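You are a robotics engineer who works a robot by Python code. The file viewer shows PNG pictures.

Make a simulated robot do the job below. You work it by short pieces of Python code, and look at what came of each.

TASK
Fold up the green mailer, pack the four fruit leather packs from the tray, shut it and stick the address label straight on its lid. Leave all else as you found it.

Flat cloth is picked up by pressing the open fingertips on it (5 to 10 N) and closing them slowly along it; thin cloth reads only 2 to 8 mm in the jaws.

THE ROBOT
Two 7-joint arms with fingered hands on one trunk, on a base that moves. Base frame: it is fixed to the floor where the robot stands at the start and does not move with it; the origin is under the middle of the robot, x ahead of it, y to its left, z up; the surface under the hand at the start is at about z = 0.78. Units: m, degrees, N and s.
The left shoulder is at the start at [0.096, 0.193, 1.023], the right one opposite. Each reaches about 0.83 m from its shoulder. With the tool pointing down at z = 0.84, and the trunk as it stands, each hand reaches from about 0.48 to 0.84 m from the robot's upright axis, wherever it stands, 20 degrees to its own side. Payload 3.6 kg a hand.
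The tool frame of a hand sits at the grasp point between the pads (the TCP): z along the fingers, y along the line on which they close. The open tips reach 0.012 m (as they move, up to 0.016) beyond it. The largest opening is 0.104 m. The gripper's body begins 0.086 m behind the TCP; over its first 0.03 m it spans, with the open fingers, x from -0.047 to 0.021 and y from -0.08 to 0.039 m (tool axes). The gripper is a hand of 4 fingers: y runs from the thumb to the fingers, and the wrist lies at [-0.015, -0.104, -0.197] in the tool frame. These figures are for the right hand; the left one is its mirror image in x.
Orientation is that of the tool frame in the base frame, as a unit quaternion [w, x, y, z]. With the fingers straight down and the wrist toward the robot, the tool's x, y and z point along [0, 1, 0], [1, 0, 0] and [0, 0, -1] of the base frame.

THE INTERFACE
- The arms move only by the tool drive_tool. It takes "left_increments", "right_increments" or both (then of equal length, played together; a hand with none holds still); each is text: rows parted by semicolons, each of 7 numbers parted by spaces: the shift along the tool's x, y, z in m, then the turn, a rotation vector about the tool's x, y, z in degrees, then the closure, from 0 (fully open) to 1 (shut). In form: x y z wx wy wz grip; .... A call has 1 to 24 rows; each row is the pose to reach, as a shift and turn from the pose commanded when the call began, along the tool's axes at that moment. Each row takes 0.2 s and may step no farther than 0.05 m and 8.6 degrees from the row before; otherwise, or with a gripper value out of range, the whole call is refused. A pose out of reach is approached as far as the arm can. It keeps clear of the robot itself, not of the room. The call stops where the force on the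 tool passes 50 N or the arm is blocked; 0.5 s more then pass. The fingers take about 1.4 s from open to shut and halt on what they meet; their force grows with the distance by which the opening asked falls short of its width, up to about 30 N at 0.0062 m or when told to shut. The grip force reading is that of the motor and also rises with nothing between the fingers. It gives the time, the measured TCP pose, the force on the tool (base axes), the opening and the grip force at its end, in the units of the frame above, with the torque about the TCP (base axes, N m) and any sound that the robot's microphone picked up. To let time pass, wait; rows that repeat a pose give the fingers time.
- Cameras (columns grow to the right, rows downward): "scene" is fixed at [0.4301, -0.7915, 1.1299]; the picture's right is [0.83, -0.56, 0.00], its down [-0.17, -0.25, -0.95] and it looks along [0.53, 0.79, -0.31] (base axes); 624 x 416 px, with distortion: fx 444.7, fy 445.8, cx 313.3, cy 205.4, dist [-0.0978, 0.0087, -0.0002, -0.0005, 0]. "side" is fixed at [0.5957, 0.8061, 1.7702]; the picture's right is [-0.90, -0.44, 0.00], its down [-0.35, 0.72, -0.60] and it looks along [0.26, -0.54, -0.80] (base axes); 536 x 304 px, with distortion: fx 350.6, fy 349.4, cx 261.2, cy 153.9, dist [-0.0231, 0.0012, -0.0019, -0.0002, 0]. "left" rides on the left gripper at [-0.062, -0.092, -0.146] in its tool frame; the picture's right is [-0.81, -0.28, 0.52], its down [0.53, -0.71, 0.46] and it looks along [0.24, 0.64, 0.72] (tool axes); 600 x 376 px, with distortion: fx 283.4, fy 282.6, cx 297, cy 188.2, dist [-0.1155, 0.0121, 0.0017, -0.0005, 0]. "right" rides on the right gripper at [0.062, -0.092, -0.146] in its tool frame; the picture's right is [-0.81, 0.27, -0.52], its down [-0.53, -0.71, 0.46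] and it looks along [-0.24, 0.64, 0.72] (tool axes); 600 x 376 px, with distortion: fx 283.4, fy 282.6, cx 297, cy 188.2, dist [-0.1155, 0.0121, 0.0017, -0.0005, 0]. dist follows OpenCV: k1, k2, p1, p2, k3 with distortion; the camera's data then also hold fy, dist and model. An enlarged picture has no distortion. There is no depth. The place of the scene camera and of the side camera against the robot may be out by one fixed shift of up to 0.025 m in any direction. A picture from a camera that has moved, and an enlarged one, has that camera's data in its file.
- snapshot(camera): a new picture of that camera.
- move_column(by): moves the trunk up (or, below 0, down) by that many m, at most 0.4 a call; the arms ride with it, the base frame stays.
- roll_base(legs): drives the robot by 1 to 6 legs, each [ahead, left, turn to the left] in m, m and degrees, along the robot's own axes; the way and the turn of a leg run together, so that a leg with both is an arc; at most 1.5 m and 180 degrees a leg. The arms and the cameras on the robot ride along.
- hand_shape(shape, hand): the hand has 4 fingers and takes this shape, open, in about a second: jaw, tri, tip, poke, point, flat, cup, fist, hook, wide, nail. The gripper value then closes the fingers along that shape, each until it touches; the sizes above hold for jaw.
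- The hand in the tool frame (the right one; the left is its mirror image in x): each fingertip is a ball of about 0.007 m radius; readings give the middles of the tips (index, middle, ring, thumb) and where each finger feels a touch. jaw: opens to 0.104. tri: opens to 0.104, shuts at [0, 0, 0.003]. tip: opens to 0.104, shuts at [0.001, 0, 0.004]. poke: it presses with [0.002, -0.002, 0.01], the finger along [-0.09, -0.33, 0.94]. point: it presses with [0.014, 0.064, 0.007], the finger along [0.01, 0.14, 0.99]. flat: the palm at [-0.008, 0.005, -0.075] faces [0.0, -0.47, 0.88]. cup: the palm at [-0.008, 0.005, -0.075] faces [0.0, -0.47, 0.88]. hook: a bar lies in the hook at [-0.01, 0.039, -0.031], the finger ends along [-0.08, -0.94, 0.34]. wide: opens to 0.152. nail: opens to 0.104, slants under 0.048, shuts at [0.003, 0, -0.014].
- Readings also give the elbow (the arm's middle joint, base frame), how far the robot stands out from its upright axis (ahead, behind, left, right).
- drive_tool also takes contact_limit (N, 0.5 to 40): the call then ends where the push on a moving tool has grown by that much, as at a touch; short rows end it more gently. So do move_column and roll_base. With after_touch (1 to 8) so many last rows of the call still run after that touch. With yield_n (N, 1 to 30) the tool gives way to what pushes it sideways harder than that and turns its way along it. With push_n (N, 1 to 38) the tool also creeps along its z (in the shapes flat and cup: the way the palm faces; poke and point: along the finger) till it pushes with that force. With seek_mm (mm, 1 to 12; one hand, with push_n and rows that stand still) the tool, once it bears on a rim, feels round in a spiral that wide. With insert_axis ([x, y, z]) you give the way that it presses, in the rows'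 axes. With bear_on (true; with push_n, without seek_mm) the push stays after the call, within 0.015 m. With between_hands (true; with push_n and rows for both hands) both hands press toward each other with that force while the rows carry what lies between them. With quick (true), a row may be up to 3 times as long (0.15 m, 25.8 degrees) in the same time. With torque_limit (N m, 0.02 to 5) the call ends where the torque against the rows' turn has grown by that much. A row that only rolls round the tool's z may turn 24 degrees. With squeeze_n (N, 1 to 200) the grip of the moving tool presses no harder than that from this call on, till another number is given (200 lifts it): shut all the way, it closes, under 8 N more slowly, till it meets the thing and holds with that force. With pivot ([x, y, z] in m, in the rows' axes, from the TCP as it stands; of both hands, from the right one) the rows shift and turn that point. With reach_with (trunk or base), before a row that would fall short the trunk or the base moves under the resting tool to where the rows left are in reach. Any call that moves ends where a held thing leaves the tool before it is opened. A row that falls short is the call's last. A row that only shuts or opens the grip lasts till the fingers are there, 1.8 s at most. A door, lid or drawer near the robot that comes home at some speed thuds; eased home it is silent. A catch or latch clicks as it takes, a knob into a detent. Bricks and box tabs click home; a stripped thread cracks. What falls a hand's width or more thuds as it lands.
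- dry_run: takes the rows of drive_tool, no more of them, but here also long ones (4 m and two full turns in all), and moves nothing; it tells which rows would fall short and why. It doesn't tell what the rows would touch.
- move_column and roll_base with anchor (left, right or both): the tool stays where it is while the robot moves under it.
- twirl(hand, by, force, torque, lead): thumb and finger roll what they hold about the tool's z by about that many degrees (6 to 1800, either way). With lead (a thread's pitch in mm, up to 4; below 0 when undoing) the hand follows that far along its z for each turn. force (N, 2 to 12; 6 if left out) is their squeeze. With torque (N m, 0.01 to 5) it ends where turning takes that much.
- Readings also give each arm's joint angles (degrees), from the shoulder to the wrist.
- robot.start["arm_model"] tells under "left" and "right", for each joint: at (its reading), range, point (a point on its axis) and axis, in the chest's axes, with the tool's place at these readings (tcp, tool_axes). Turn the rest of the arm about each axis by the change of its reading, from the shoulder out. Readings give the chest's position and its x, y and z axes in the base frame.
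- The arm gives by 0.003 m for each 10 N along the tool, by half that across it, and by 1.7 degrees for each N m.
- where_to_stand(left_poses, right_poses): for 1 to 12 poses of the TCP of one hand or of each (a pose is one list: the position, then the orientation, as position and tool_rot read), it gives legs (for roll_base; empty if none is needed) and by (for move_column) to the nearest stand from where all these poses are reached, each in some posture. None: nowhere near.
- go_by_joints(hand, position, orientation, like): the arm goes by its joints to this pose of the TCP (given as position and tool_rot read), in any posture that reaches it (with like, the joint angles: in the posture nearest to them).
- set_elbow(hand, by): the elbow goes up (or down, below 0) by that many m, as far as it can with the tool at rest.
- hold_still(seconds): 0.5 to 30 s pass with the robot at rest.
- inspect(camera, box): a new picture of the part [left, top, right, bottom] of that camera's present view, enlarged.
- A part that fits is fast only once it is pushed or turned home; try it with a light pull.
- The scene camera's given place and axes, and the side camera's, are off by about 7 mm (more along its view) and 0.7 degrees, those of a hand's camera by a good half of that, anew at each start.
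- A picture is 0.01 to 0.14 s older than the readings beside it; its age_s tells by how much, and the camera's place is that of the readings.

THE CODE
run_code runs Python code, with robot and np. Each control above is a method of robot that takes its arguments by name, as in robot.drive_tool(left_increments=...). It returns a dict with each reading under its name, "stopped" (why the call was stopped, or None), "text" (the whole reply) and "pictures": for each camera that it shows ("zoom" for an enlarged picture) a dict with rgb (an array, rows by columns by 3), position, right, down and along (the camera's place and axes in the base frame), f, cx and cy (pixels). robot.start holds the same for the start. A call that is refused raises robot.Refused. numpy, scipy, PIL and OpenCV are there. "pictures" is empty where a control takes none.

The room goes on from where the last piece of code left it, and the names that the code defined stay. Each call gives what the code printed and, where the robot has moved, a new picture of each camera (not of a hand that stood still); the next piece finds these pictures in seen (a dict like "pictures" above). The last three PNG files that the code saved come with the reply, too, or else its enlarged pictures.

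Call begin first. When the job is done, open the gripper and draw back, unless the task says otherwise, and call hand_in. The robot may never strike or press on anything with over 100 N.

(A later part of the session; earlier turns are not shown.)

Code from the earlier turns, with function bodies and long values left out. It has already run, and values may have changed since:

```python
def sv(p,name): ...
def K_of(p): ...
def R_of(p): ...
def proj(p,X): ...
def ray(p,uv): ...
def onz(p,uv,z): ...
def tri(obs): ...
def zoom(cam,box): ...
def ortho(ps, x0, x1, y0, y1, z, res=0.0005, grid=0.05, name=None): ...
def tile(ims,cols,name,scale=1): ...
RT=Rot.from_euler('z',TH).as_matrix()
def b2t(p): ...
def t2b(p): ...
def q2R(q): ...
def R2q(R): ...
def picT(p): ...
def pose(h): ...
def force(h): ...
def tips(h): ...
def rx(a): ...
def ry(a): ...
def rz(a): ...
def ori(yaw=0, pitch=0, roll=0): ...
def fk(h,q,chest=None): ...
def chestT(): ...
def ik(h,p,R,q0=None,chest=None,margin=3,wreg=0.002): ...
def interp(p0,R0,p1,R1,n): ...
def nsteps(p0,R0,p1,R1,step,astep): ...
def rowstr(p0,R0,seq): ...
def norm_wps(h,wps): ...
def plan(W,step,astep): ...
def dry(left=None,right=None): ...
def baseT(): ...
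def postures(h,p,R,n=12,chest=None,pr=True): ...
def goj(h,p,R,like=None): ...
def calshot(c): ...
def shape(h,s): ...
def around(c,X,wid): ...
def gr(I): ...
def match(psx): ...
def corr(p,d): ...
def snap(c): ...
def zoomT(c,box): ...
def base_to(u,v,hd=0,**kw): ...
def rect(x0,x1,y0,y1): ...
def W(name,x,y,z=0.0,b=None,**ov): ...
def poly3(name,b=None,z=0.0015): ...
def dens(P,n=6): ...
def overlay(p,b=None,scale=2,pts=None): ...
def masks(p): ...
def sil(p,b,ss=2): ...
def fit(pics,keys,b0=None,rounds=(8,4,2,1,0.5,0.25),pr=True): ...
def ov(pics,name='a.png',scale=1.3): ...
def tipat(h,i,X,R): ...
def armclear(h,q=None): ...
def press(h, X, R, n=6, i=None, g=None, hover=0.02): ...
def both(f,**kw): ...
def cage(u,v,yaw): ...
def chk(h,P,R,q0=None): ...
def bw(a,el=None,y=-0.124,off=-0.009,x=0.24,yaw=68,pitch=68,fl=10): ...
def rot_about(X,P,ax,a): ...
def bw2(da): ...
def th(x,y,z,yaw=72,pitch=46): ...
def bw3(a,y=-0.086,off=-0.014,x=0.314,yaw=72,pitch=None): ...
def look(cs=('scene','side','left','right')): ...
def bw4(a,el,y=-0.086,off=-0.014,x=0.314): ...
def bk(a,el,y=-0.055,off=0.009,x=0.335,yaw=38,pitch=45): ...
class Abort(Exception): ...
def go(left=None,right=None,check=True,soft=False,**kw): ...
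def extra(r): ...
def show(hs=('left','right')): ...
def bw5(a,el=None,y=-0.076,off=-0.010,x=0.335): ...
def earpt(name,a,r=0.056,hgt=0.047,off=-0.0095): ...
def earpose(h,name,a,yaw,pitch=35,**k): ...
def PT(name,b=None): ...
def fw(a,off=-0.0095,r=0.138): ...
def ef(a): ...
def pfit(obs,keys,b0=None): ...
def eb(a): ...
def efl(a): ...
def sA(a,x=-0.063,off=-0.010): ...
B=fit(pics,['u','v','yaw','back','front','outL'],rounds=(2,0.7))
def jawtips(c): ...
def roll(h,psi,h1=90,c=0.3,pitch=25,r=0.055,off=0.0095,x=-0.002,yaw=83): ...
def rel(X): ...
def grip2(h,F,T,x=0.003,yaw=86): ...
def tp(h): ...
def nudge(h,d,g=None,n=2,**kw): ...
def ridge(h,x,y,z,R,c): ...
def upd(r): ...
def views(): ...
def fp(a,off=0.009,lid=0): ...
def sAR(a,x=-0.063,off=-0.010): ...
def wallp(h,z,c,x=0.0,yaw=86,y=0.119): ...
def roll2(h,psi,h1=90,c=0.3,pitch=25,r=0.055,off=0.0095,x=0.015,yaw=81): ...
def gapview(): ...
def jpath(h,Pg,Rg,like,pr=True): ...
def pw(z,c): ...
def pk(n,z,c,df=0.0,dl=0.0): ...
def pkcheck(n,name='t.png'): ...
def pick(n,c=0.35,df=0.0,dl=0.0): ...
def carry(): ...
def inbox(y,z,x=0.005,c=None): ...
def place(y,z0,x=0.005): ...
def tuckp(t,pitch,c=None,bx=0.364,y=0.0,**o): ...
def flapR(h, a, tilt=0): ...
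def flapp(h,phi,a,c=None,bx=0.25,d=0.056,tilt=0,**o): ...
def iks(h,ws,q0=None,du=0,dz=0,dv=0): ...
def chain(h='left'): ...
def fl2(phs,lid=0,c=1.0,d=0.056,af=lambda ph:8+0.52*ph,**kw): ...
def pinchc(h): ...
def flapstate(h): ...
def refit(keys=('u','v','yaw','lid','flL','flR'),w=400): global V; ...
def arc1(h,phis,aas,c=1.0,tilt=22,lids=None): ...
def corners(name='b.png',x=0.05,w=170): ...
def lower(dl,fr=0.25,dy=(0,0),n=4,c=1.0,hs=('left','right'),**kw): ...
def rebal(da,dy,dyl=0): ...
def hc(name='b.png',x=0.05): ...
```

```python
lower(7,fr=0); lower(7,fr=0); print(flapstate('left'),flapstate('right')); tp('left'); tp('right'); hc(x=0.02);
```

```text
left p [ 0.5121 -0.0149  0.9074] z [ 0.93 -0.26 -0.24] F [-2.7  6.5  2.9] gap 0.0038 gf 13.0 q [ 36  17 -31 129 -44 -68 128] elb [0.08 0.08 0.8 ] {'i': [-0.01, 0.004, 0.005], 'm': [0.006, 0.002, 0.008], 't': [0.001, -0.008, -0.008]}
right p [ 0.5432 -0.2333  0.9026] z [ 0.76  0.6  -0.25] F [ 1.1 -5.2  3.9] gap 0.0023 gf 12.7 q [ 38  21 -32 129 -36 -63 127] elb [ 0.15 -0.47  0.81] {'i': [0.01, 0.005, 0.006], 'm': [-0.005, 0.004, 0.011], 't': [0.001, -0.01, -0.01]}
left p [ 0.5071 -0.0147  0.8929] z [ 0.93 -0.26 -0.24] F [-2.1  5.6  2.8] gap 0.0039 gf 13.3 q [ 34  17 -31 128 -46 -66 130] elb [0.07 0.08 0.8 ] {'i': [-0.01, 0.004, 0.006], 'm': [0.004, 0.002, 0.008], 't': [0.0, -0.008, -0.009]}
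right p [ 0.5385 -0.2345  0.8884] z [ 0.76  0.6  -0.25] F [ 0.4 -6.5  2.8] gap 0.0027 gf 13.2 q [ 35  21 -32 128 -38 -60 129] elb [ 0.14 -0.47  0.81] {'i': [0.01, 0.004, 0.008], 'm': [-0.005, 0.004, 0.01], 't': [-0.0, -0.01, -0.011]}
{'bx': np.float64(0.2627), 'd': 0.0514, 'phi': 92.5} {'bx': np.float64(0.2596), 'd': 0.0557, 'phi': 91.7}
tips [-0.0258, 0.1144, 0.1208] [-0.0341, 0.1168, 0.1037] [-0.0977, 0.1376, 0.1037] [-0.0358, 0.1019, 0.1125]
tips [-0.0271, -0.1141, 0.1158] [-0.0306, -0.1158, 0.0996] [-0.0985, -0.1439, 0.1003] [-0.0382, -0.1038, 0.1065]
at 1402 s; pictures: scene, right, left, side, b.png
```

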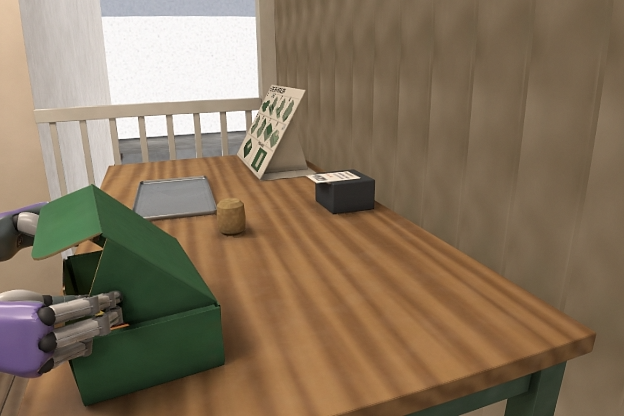

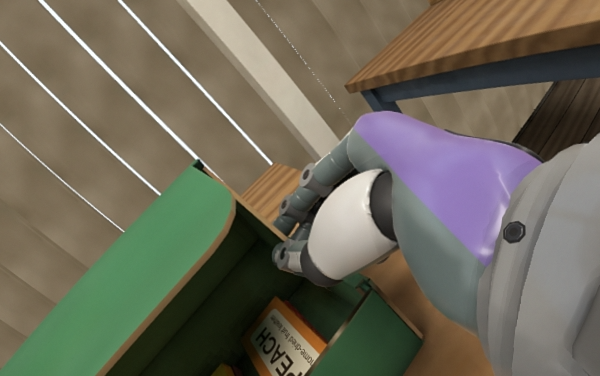

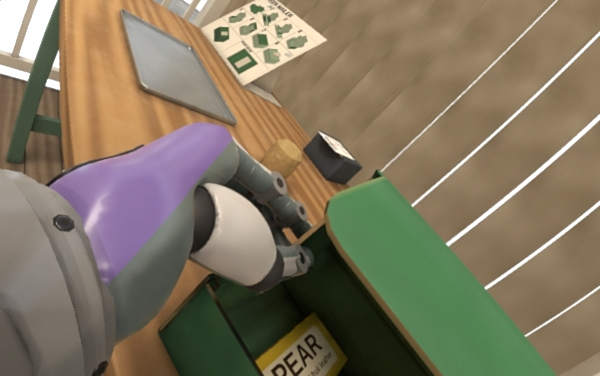

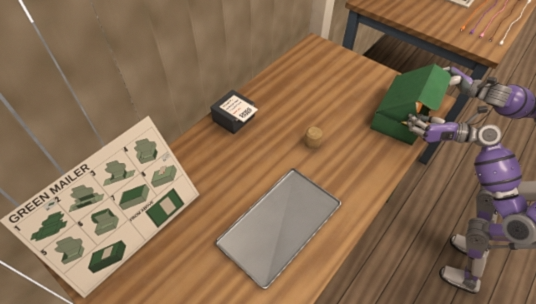

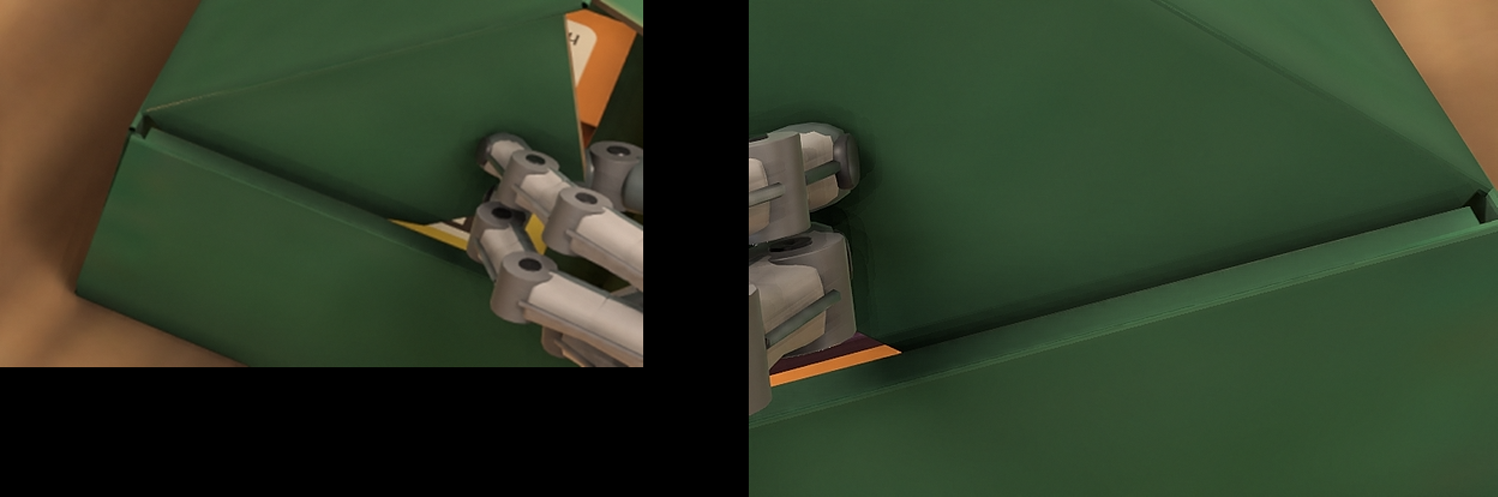

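```python
lower(0,fr=0,dy=(-0.005,-0.005),n=2)
def meanF(t=1.0):
    r=upd(robot.hold_still(seconds=t)); o={h:np.round(RT.T@np.array(r[h+'_mean force']),2) for h in ('left','right') if h+'_mean force' in r}; print(o); return o
meanF()
lower(-3,fr=0,n=2); meanF(); print(flapstate('left'),flapstate('right'))
```

```text
left p [ 0.5057 -0.0113  0.8923] z [ 0.93 -0.27 -0.24] F [-3.1  4.1  2.6] gap 0.0041 gf 13.1 q [ 34  18 -31 129 -45 -66 130] elb [0.06 0.08 0.8 ] {'i': [-0.009, 0.004, 0.006], 'm': [0.006, 0.001, 0.007], 't': [0.0, -0.006, -0.005]}
right p [ 0.5401 -0.2362  0.8861] z [ 0.76  0.6  -0.26] F [-0.2 -2.3 -0.9] gap 0.0029 gf 13.3 q [ 35  22 -31 128 -37 -60 129] elb [ 0.14 -0.48  0.81] {'i': [0.01, 0.003, 0.006], 'm': [-0.005, 0.002, 0.01], 't': [0.002, -0.011, -0.01]}
{'left': array([-1.78,  3.23,  2.92]), 'right': array([ 1.17, -1.92, -0.77])}
left p [ 0.5082 -0.0111  0.8977] z [ 0.93 -0.27 -0.25] F [-1.7  3.6  1.6] gap 0.0041 gf 12.6 q [ 34  17 -30 129 -44 -66 129] elb [0.07 0.08 0.8 ] {'i': [-0.009, 0.003, 0.006], 'm': [0.006, 0.001, 0.008], 't': [-0.0, -0.007, -0.005]}
right p [ 0.5421 -0.2373  0.892 ] z [ 0.76  0.6  -0.26] F [ 0.8 -2.6 -2.2] gap 0.0012 gf 12.9 q [ 36  22 -31 128 -36 -61 128] elb [ 0.14 -0.48  0.81] {'i': [0.009, 0.003, 0.005], 'm': [-0.004, 0.002, 0.01], 't': [0.001, -0.01, -0.01]}
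{'left': array([-1.83,  2.68,  2.53]), 'right': array([ 0.79, -3.39, -2.11])}
{'bx': np.float64(0.2618), 'd': 0.0519, 'phi': 88.5} {'bx': np.float64(0.2575), 'd': 0.0551, 'phi': 89.4}
at 1406 s; pictures: scene, right, left, side
```

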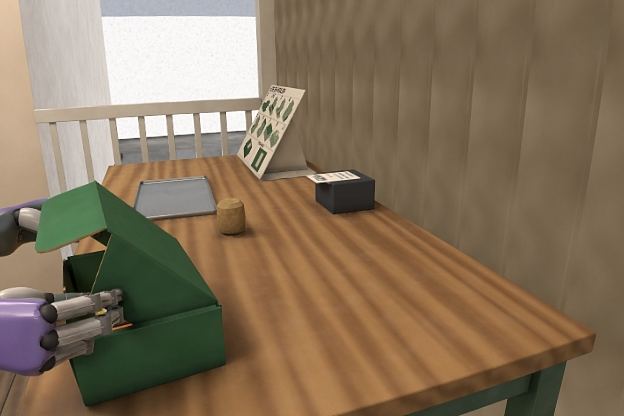

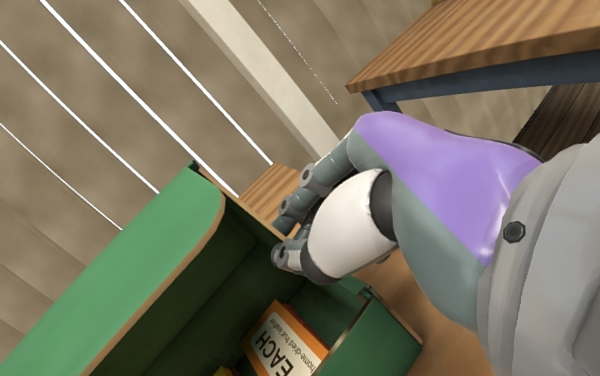

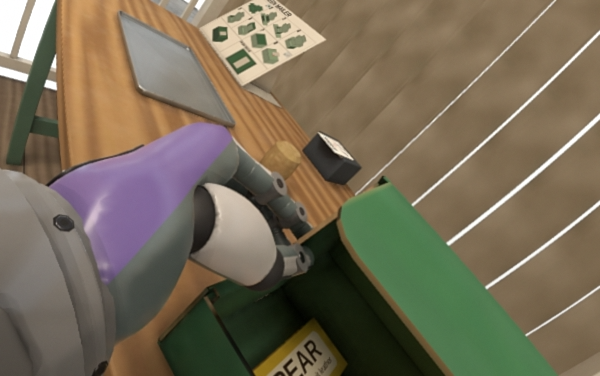

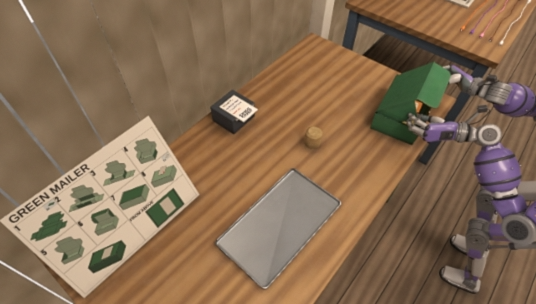

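```python
pl,Rl=pose('left'); pr,Rr_=pose('right'); Rb=rz(B['yaw'])
cs=(0.95,0.88,0.8,0.74,0.74,0.74)
go(left=[(pl,Rl,c) for c in cs],right=[(pr,Rr_,c) for c in cs],soft=True)
go(left=[(pl+Rb@[-0.025,0.003,0.002],Rl),(pl+Rb@[-0.03,0.06,0.02],Rl)],right=[(pr+Rb@[-0.025,-0.003,0.004],Rr_),(pr+Rb@[-0.03,-0.06,0.02],Rr_)],step=0.008,soft=True)
B.update(flL=89,flR=89); refit(('u','v','yaw','lid','tuck'))
```

```text
left p [ 0.5101 -0.0125  0.8966] z [ 0.93 -0.27 -0.26] F [-0.3  0.9 -0.2] gap 0.0285 gf 0.1 q [ 35  17 -30 129 -43 -66 129] elb [0.07 0.08 0.8 ] 
right p [ 0.5412 -0.2372  0.8924] z [ 0.75  0.61 -0.26] F [-0.1  0.2  0. ] gap 0.0261 gf 0.1 q [ 36  22 -31 128 -36 -60 128] elb [ 0.14 -0.48  0.81] 
left p [0.4693 0.043  0.9189] z [ 0.93 -0.28 -0.25] F [-0.2 -0.6 -1.1] gap 0.0285 gf 0.0 q [ 28  28 -22 140 -34 -67 129] elb [0.03 0.14 0.82] 
right p [ 0.5206 -0.3018  0.9119] z [ 0.76  0.6  -0.26] F [-0.6  0.3  0.3] gap 0.0261 gf 0.1 q [ 29  33 -22 138 -27 -60 129] elb [ 0.12 -0.54  0.83] 
fit {'u': 0.558, 'v': -0.1212, 'yaw': 7.9, 'lid': 39.9, 'tuck': 57.9} 12777
at 1412 s; pictures: scene, right, left, side, a.png
```

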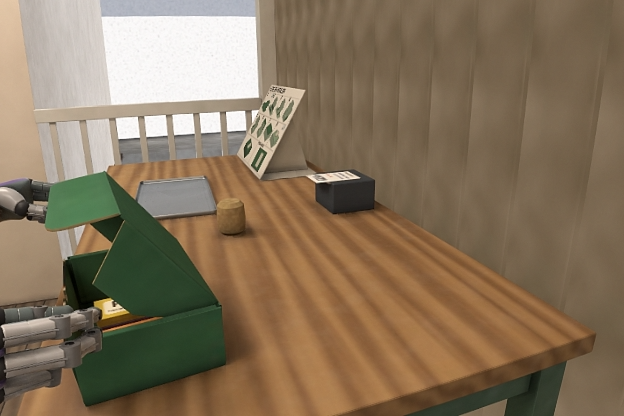

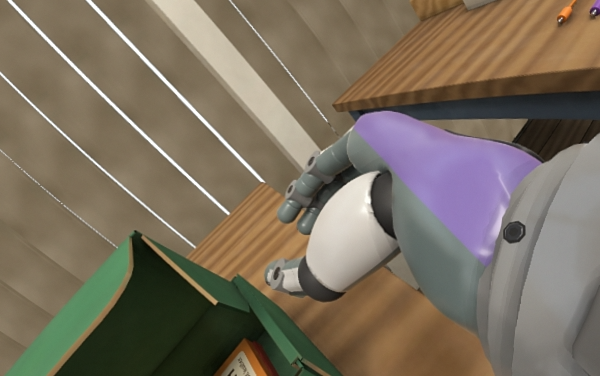

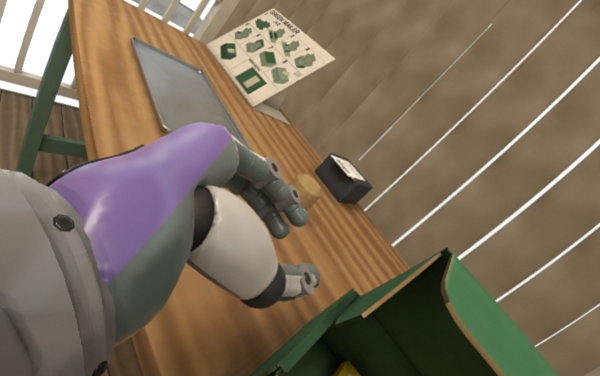

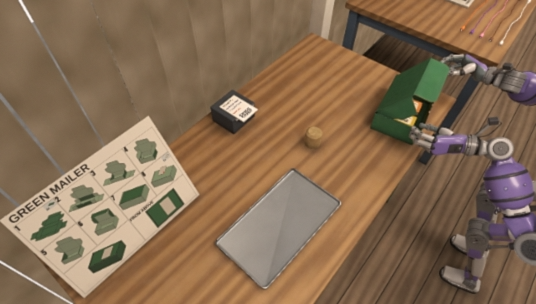

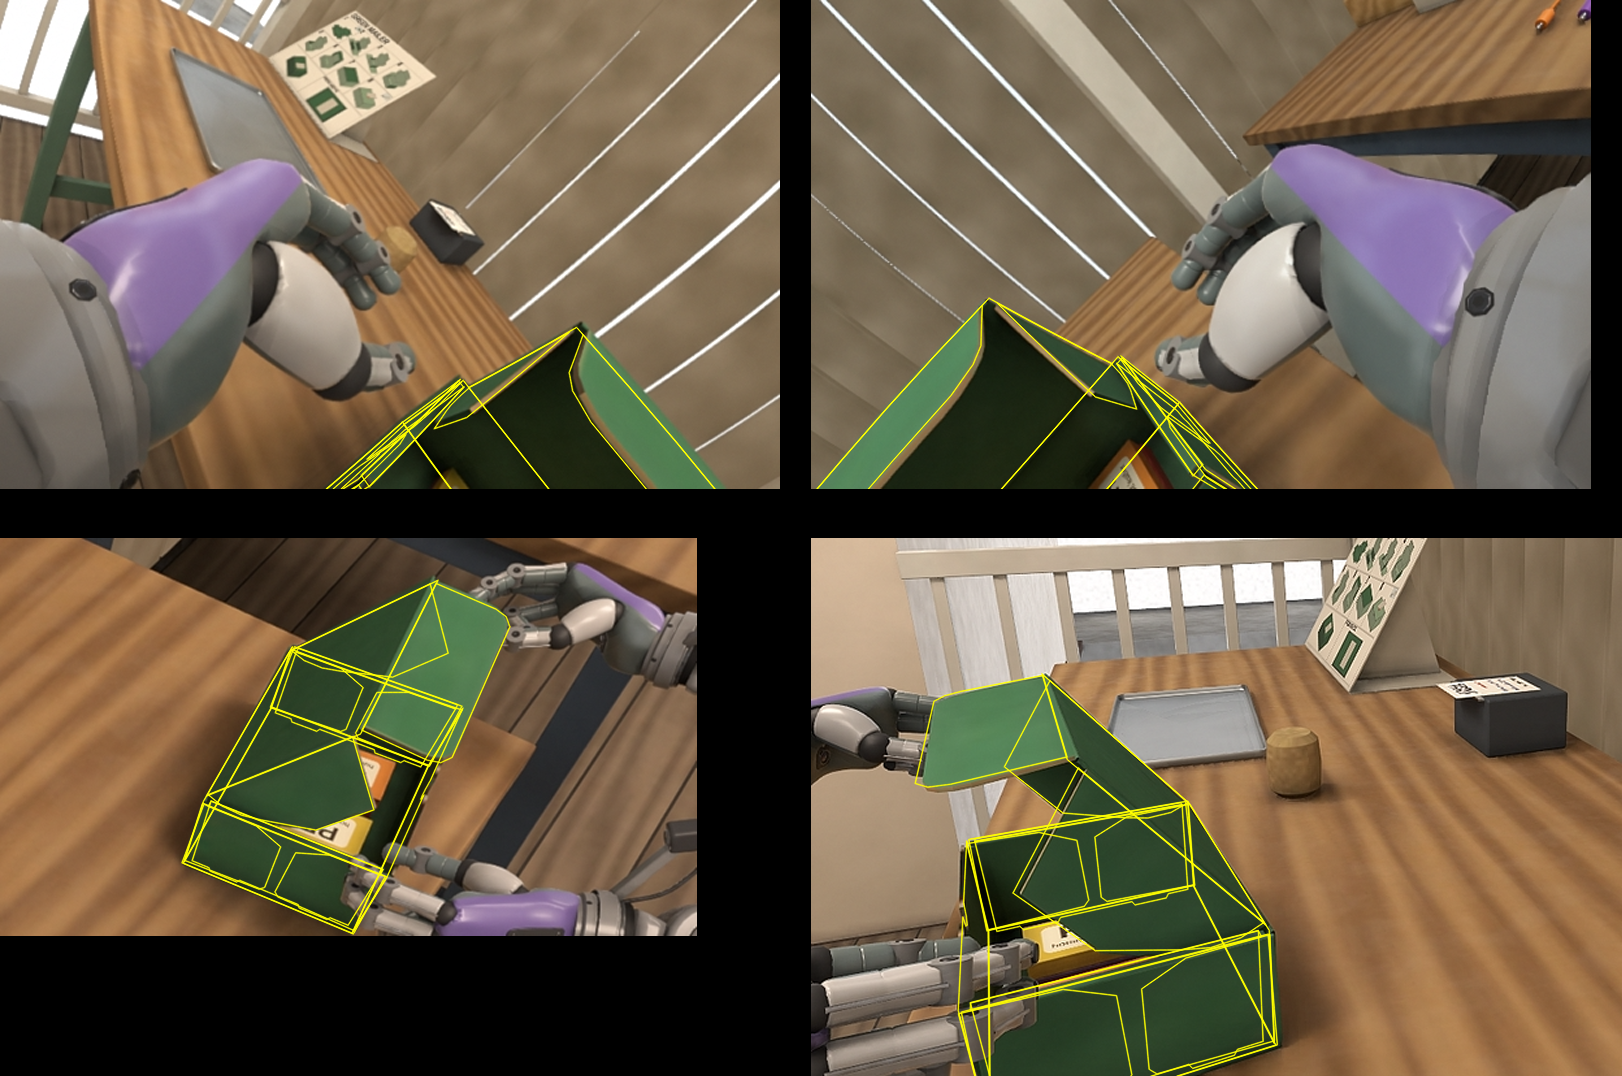

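```python
def guide(l,t,r=0.12,b=0.038,y=0.015,dF=0.0,dT=0.0,h='left'):
    F=rel(W('lid',0.156+r,y,0.0012-0.0082-dF,lid=l)); T=rel(W('tuck',0.308+b,y,0.0012-0.0082-dT,lid=l,tuck=t))
    d=np.hypot(*(F-T)[[0,2]]); c=float(np.clip((0.0595-d/2)/0.052,0,1)); pitch=np.degrees(np.arctan2(F[2]-T[2],F[0]-T[0]))
    R=rz(B['yaw'])@ori(0,pitch); M=(F+T)/2
    return (W('base',*M)-R@np.array([0,0,0.0035]),R,c)
for l,t in ((40,59),(46,75),(52,88),(58,100),(63,103),(72,103)):
    w=guide(l,t); print(l,t,np.round(rel(w[0]),4),round(w[2],2),round(np.degrees(np.arcsin(w[1][2,1])),1),'tip',np.round(rel(W('tuck',0.377,0,0,lid=l,tuck=t)),4))
iks('left',[guide(l,t) for l,t in ((40,59),(46,75),(58,100),(72,103))],q0=[85,50,-50,105,60,-70,20])
RB=rz(B['yaw'])@ry(8)@ori(87,0)
Rr=[(np.array([0.57,-0.37,1.0]),rz(B['yaw'])@ori(35,35),0.3),(np.array([0.68,-0.25,1.0]),RB,0.0),(W('base',0.115,-0.03,0.17),RB,0),(W('base',0.104,-0.03,0.062),RB,0)]
L=[(np.array([0.50,0.07,1.0]),rz(B['yaw'])@ori(-25,40),0.5),(W('base',-0.025,0.06,0.26),rz(B['yaw'])@ori(0,5),0.5)]
dry(right=Rr); dry(left=L); iks('right',Rr); print(np.round(RB,2))
```

```text
40 59 [-0.0179  0.015   0.1939] 0.48 -20.0 tip [-0.0815  0.      0.1917]
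46 75 [-0.0291  0.015   0.1777] 0.51 -5.3 tip [-0.0858 -0.      0.1561]
52 88 [-0.0371  0.015   0.1618] 0.55 7.9 tip [-0.0828 -0.      0.1264]
58 100 [-0.0424  0.015   0.1462] 0.59 20.6 tip [-0.0745 -0.      0.1016]
63 103 [-0.047   0.015   0.1347] 0.6 27.3 tip [-0.0724 -0.      0.0868]
72 103 [-0.0541  0.015   0.114 ] 0.6 36.3 tip [-0.0717 -0.      0.0628]
l [ 0.538 -0.109  0.974] [ 115.   17.  -62.   85.   64. -107.   59.] 0.0 0.0 elb [0.34 0.11 1.08] wr [ 0.51 -0.1   1.2 ]
l [ 0.527 -0.11   0.958] [ 111.   23.  -64.  104.   52. -103.   68.] 0.0 0.0 elb [0.32 0.13 1.06] wr [ 0.44 -0.11  1.16]
l [ 0.514 -0.112  0.927] [ 104.   29.  -76.  125.   20. -100.   81.] 0.0 0.0 elb [0.3  0.16 1.02] wr [ 0.35 -0.12  1.07]
l [ 0.502 -0.114  0.894] [  98.   30.  -90.  130.   -8. -100.   89.] 0.0 0.0 elb [0.28 0.16 0.98] wr [ 0.3  -0.13  0.99]
right hand would fall short: row 2, 3, 4 (row 2: the arm is stretched; short by 0.028 m and 12.0 degrees; no clear posture reaches the last pose from here; it does with the base 0.1 m ahead and 0.0 to the left; it does with the tool turned by [-5.0, -30.0, 0.0] degrees about the base axes; with reach_with the robot looks for a place from which the rows are in reach)
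right fingertips at the last pose, as now bent (base frame): [[0.61, -0.27, 0.839], [0.627, -0.271, 0.836], [0.647, -0.302, 0.894], [0.612, -0.311, 0.839]]
every row is in reach
left fingertips at the last pose, as now bent (base frame): [[0.515, -0.197, 1.037], [0.517, -0.18, 1.037], [0.485, -0.161, 1.094], [0.474, -0.185, 1.035]]
r [ 0.57 -0.37  1.  ] [ 56.  63.  -7. 115.  84. -45.  -9.] 0.0 0.0 elb [ 0.21 -0.65  0.98] wr [ 0.43 -0.52  1.1 ]
r [ 0.68 -0.25  1.  ] [ 127.    7.  -32.   11.   70. -100.  -77.] 0.0213 6.6 elb [ 0.4  -0.37  1.15] wr [ 0.68 -0.35  1.19]
r [ 0.676 -0.135  0.95 ] [122.  -3. -37.  11.  74. -89. -72.] 0.0236 7.6 elb [ 0.39 -0.31  1.12] wr [ 0.68 -0.25  1.14]
r [ 0.665 -0.137  0.842] [112.  -3. -37.  11.  72. -82. -78.] 0.0196 6.3 elb [ 0.39 -0.31  1.07] wr [ 0.67 -0.25  1.04]
[[-0.99 -0.09 -0.14]
 [-0.08  1.   -0.02]
 [ 0.14 -0.01 -0.99]]
at 1412 s; pictures: scene, side
```

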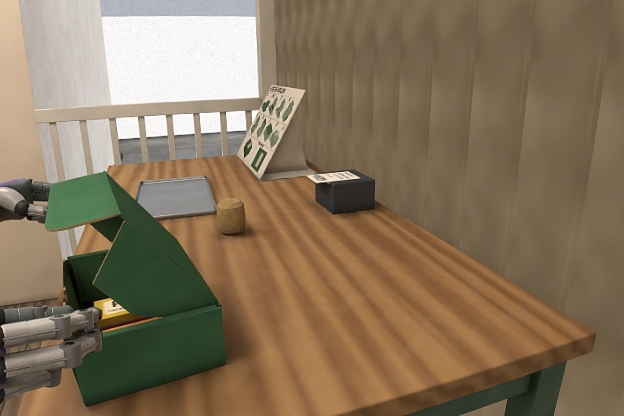

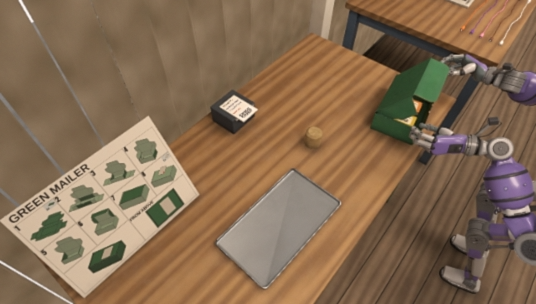

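```python
def chest_at(u,v,hd):
    b=baseT(); cp,cR=chestT(); Q=rz(hd-b[2]); return (Q@(cp-np.array([b[0],b[1],0]))+np.array([u,v,0]),Q@cR)
def iks2(h,ws,st,q0=None):
    ch=chest_at(*st); q=q0
    for w in ws:
        q,e,a=ik(h,w[0],w[1],q,chest=ch); o=fk(h,q,ch); print(' ',h[0],np.round(q),round(e,4),round(a,1),'elb',np.round(o[2][3],2),'wr',np.round(o[2][5],2))
RB=rz(B['yaw'])@ry(3)@ori(87,8)
for st in ((0.03,-0.20,7),(0.02,-0.22,18),(0.04,-0.22,18)):
    print(st)
    iks2('right',[(W('base',0.11,-0.03,0.17),RB),(W('base',0.097,-0.03,0.062),RB)],st,q0=[100,30,-40,60,80,-80,-50])
    iks2('left',[guide(l,t) for l,t in ((46,75),(58,100),(72,103))],st,q0=[85,50,-50,105,60,-70,20])
```

```text
(0.03, -0.2, 7)
  r [112.   7. -41.  36.  86. -91. -62.] 0.0 0.0 elb [ 0.44 -0.36  1.07] wr [ 0.71 -0.26  1.13]
  r [100.   9. -42.  42.  84. -83. -66.] 0.0 0.0 elb [ 0.43 -0.38  1.  ] wr [ 0.69 -0.27  1.02]
  l [ 105.   23.  -58.  114.   50. -111.   70.] 0.0 0.0 elb [0.36 0.13 1.03] wr [ 0.44 -0.11  1.16]
  l [  99.   29.  -74.  134.   17. -108.   81.] 0.0 0.0 elb [0.33 0.16 1.  ] wr [ 0.35 -0.12  1.07]
  l [  94.   30.  -90.  137.  -12. -107.   87.] 0.0 0.0 elb [0.31 0.16 0.97] wr [ 0.3  -0.13  0.99]
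(0.02, -0.22, 18)
  r [106.  23. -39.  52.  88. -90. -54.] 0.0 0.0 elb [ 0.46 -0.39  1.04] wr [ 0.71 -0.26  1.13]
  r [ 94.  24. -39.  56.  86. -82. -59.] 0.0 0.0 elb [ 0.44 -0.4   0.98] wr [ 0.69 -0.27  1.02]
  l [ 110.   13.  -64.  103.   51. -103.   64.] 0.0 0.0 elb [0.31 0.12 1.05] wr [ 0.44 -0.11  1.16]
  l [102.  20. -76. 125.  19. -98.  77.] 0.0 0.0 elb [0.28 0.15 1.  ] wr [ 0.35 -0.12  1.07]
  l [ 96.  23. -90. 129. -10. -96.  85.] 0.0 0.0 elb [0.26 0.16 0.97] wr [ 0.3  -0.13  0.99]
(0.04, -0.22, 18)
  r [103.  25. -38.  61.  89. -90. -49.] 0.0 0.0 elb [ 0.48 -0.41  1.03] wr [ 0.71 -0.26  1.13]
  r [ 90.  27. -39.  65.  87. -81. -55.] 0.0 0.0 elb [ 0.45 -0.42  0.97] wr [ 0.69 -0.27  1.02]
  l [ 110.   15.  -65.  108.   52. -105.   67.] 0.0 0.0 elb [0.33 0.13 1.05] wr [ 0.44 -0.11  1.16]
  l [ 103.   21.  -78.  129.   19. -101.   79.] 0.0 0.0 elb [0.3  0.16 1.01] wr [ 0.35 -0.12  1.07]
  l [  97.   23.  -93.  133.  -10. -100.   87.] 0.0 0.0 elb [0.28 0.16 0.97] wr [ 0.3  -0.13  0.99]
at 1412 s; pictures: none, as the robot has not moved
```

```python
shape_l=None
go(left=[(np.array([0.51,0.09,1.0]),rz(B['yaw'])@ori(-25,35),0.5)],right=[(np.array([0.57,-0.37,1.0]),rz(B['yaw'])@ori(35,30),0.3)],step=0.02,astep=5)
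base_to(0.025,-0.22,18,anchor='both')
shape('right','jaw')
Rr=[(np.array([0.68,-0.25,1.0]),RB,0.0),(W('base',0.12,-0.03,0.17),RB,0),(W('base',0.11,-0.03,0.10),RB,0)]
go(right=Rr,step=0.02,astep=5); tp('right')
refit(('u','v','yaw','lid','tuck'))
```

```text
left p [0.5093 0.0903 0.9981] z [ 0.55 -0.17 -0.82] F [-0.7  0.6  0.3] gap 0.0507 gf 0.2 q [ 77  79 -41 126  49 -32  39] elb [0.08 0.31 1.06] 
right p [ 0.5687 -0.3666  1.0008] z [ 0.37  0.34 -0.87] F [ 0.1  0.8 -0.5] gap 0.0727 gf 0.1 q [ 92  78 -53 114  91 -32  -3] elb [ 0.21 -0.67  1.08] 
base [ 0.0227 -0.2213 18.4   ] None []
right p [ 0.6694 -0.1369  0.8807] z [-0.06  0.13 -0.99] F [-0.2  0.6  0.1] gap 0.0991 gf 0.1 q [106  30 -62  55 107 -74 -59] elb [ 0.46 -0.42  1.04] 
tips [0.1062, 0.0279, 0.1057] [0.1226, 0.0277, 0.1042] [0.1407, 0.0259, 0.1074] [0.1044, -0.0888, 0.0902]
fit {'u': 0.56, 'v': -0.1217, 'yaw': 8.6, 'lid': 39.9, 'tuck': 58.2} 16923
at 1425 s; pictures: scene, right, left, side, a.png
```

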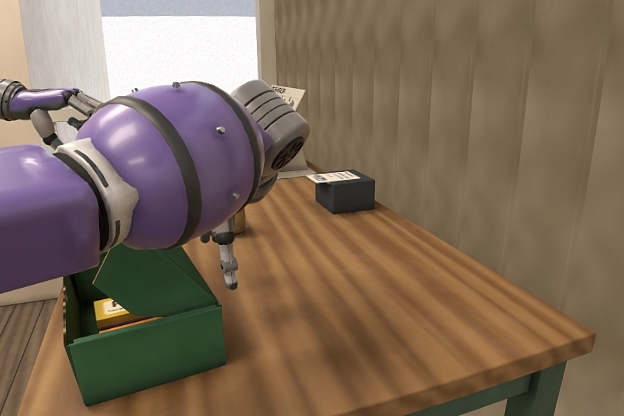

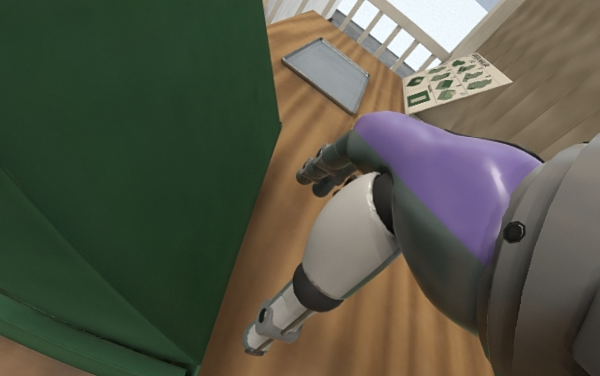

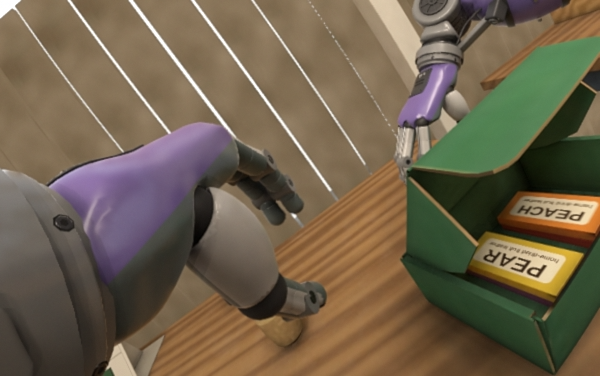

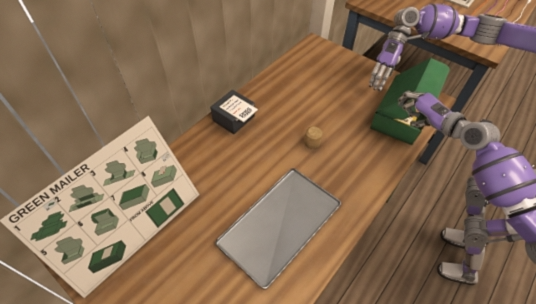

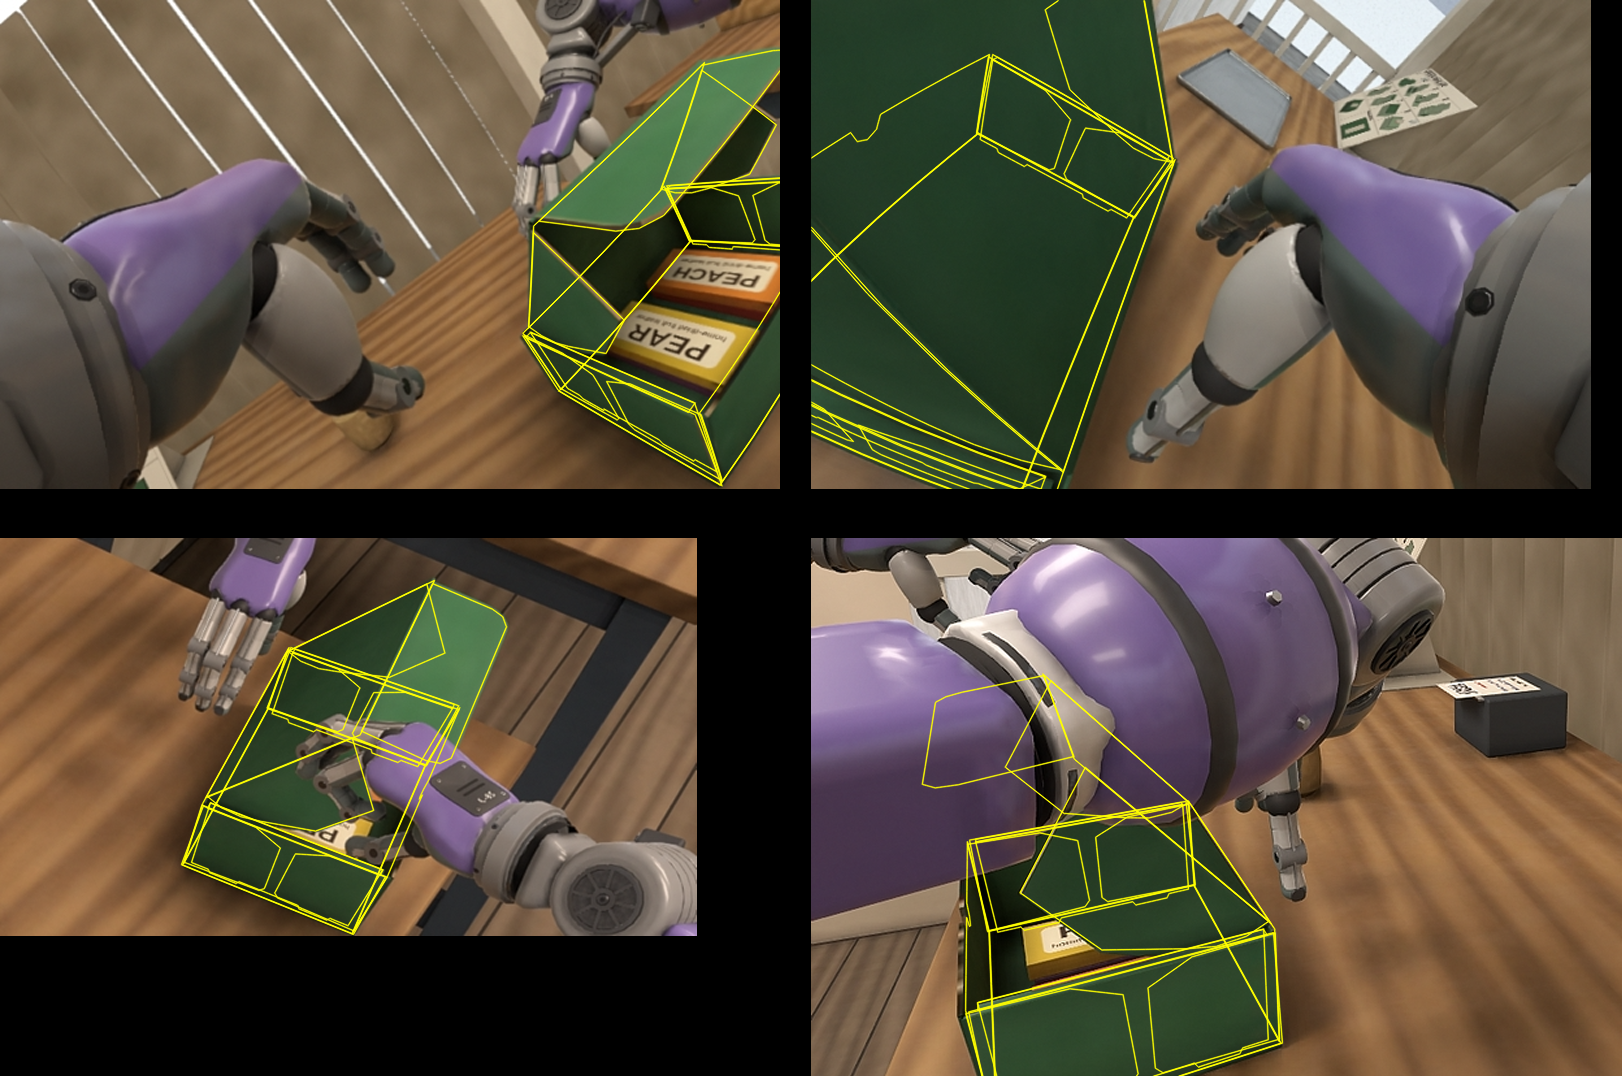

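```python
RB=rz(B['yaw'])@ry(3)@ori(87.5,6)
go(right=[(W('base',0.11,-0.03,0.066),RB,0)],step=0.01,contact_limit=3)
upd(robot.set_elbow(hand='right',by=0.12)); show(['right'])
T=np.array([rel(t) for t in tips('right')]); print(np.round(T,4))
dx=0.0905-min(T[0,0],T[3,0])
p,R=pose('right'); go(right=[(p+rz(B['yaw'])@[dx,0,0],R)],step=0.002,contact_limit=2); tp('right')
go(left=[(W('base',-0.025,0.06,0.26),rz(B['yaw'])@ori(0,5),0.5)],step=0.02,astep=5)
refit(('u','v','yaw','lid','tuck'))
```

```text
right p [ 0.674  -0.1335  0.8468] z [-0.07  0.1  -0.99] F [-0.8 -0.4  0.8] gap 0.0991 gf 0.1 q [104  26 -63  48 105 -75 -64] elb [ 0.46 -0.4   1.03] 
right p [ 0.6745 -0.1327  0.8457] z [-0.07  0.1  -0.99] F [ 0.6 -0.4  1.5] gap 0.0991 gf 0.2 q [ 128   25 -124   48  163  -58  -81] elb [ 0.47 -0.39  1.12] 
[[ 0.109   0.0308  0.0687]
 [ 0.1253  0.0308  0.0671]
 [ 0.1435  0.0293  0.0702]
 [ 0.1085 -0.0863  0.0572]]
right p [ 0.6563 -0.1357  0.8465] z [-0.07  0.1  -0.99] F [ 0.5 -0.3 -0.2] gap 0.0991 gf 0.0 q [ 125   31 -113   57  148  -56  -73] elb [ 0.47 -0.42  1.11] 
tips [0.0903, 0.0306, 0.0694] [0.1066, 0.0306, 0.0677] [0.1248, 0.0292, 0.0708] [0.0902, -0.0866, 0.0581]
left p [ 0.525  -0.066   1.0415] z [ 0.08  0.02 -1.  ] F [ 0.3  0.2 -0.1] gap 0.0511 gf 0.1 q [ 118   21  -60  111   53 -105   65] elb [0.3  0.16 1.09] 
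fit {'u': 0.56, 'v': -0.12, 'yaw': 8.8, 'lid': 39.9, 'tuck': 59.8} 11085
at 1433 s; pictures: scene, right, left, side, a.png
```

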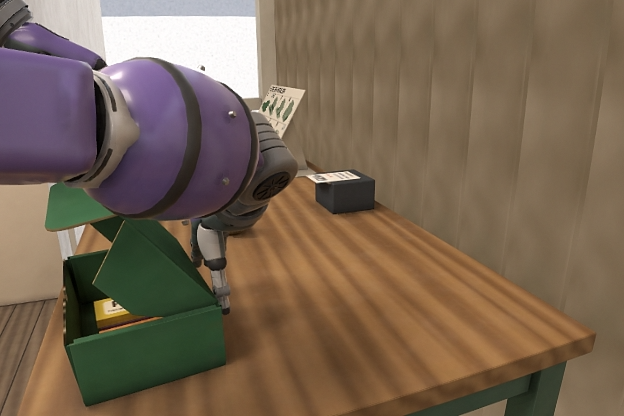

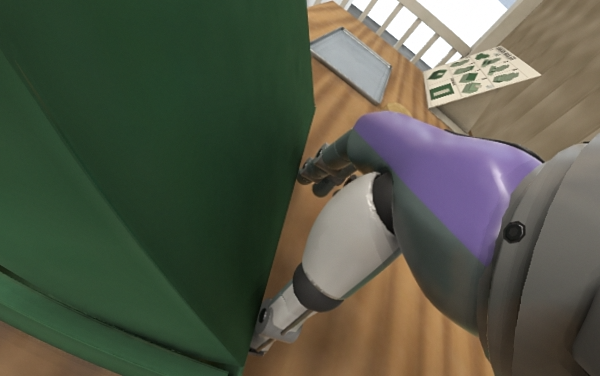

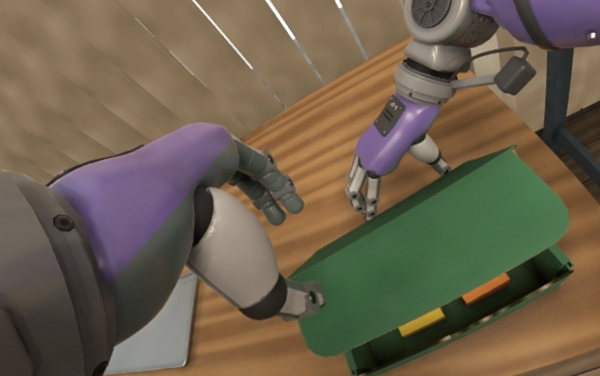

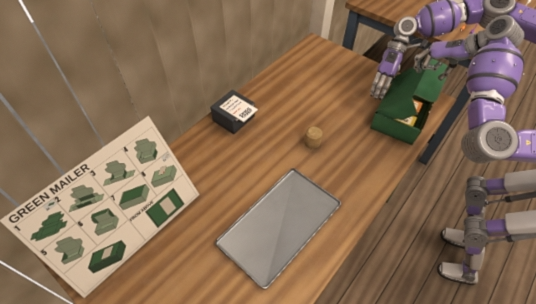

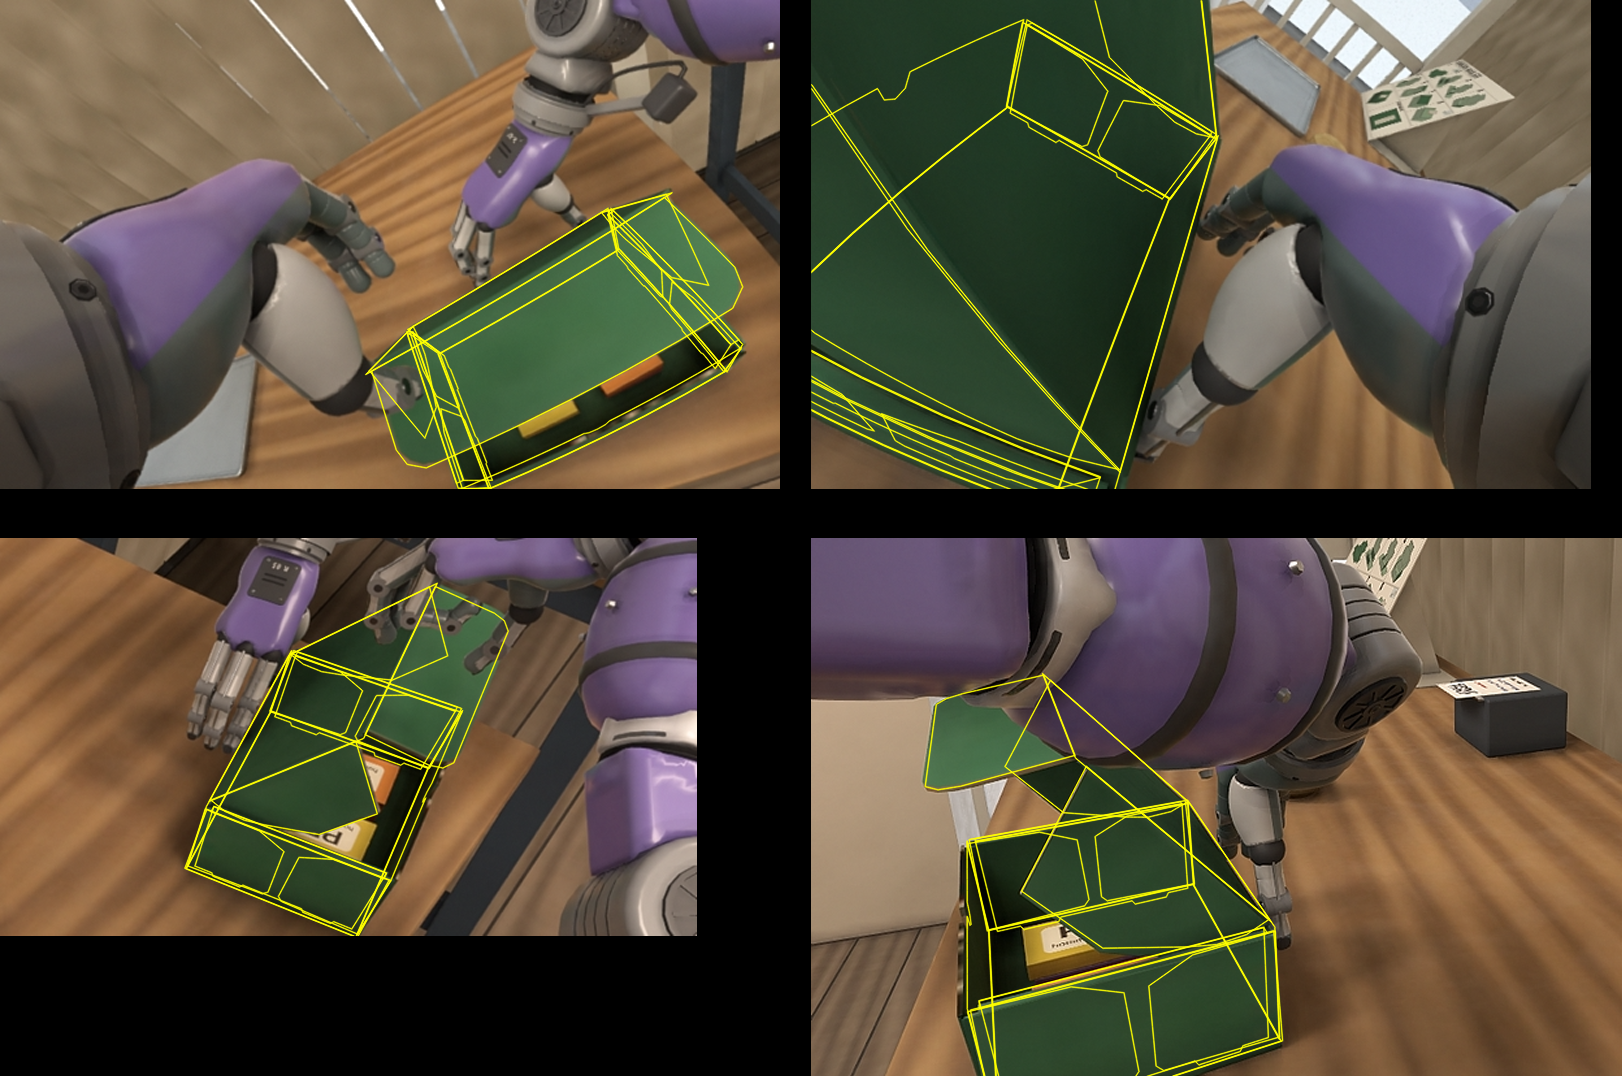

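```python
g=lambda l,t,**k: guide(l,t,y=0.0,**k)
w=g(42,76)
go(left=[(w[0]+[0,0,0.04],w[1],w[2])],step=0.015)
go(left=[w],step=0.004,soft=True,squeeze_n=200); tp('left')
go(left=[g(46,82),g(50,88),g(54,94)],step=0.004,astep=2.5,soft=True); show(); tp('left')
B.update(lid=54,tuck=94); refit(('u','v','yaw','lid','tuck'))
```

```text
left p [ 0.5386 -0.1236  1.0055] z [-0.14 -0.02 -0.99] F [-0.1 -0.8  0.4] gap 0.0511 gf 0.1 q [126  11 -72  94  67 -99  68] elb [0.32 0.12 1.12] 
left p [ 0.539  -0.1226  0.967 ] z [-0.15 -0.02 -0.99] F [-1.1 -0.5  2.3] gap 0.053 gf 5.1 q [123  13 -78  96  65 -94  71] elb [0.32 0.12 1.11] {'m': [0.006, 0.031, 0.011], 't': [0.001, -0.032, 0.009]}
tips [0.0113, -0.0072, 0.1774] [0.0108, 0.0086, 0.1775] [-0.0195, 0.0259, 0.242] [-0.056, 0.0006, 0.189]
left p [ 0.5207 -0.1255  0.9363] z [ 0.22  0.03 -0.98] F [-1.9  0.3  3.5] gap 0.0435 gf 0.1 q [120  18 -87 119  39 -93  89] elb [0.31 0.15 1.09] {'t': [-0.001, -0.026, 0.009]}
left p [ 0.5207 -0.1255  0.9363] z [ 0.22  0.03 -0.98] F [-1.9  0.3  3.5] gap 0.0435 gf 0.1 q [120  18 -87 119  39 -93  89] elb [0.31 0.15 1.09] {'t': [-0.001, -0.026, 0.009]}
right p [ 0.6566 -0.1357  0.8467] z [-0.07  0.1  -0.99] F [ 1.4  1.3 -0.1] gap 0.0991 gf 0.1 q [ 125   31 -111   58  147  -57  -72] elb [ 0.47 -0.42  1.11] {'i': [0.012, 0.056, -0.003], 't': [0.009, -0.054, -0.017]}
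tips [-0.0114, -0.0085, 0.1584] [-0.0111, 0.0097, 0.1589] [-0.0586, 0.0258, 0.2098] [-0.0679, 0.0005, 0.147]
fit {'u': 0.5622, 'v': -0.119, 'yaw': 8.5, 'lid': 57.4, 'tuck': 84.6} 6400
at 1440 s; pictures: scene, left, side, a.png
```

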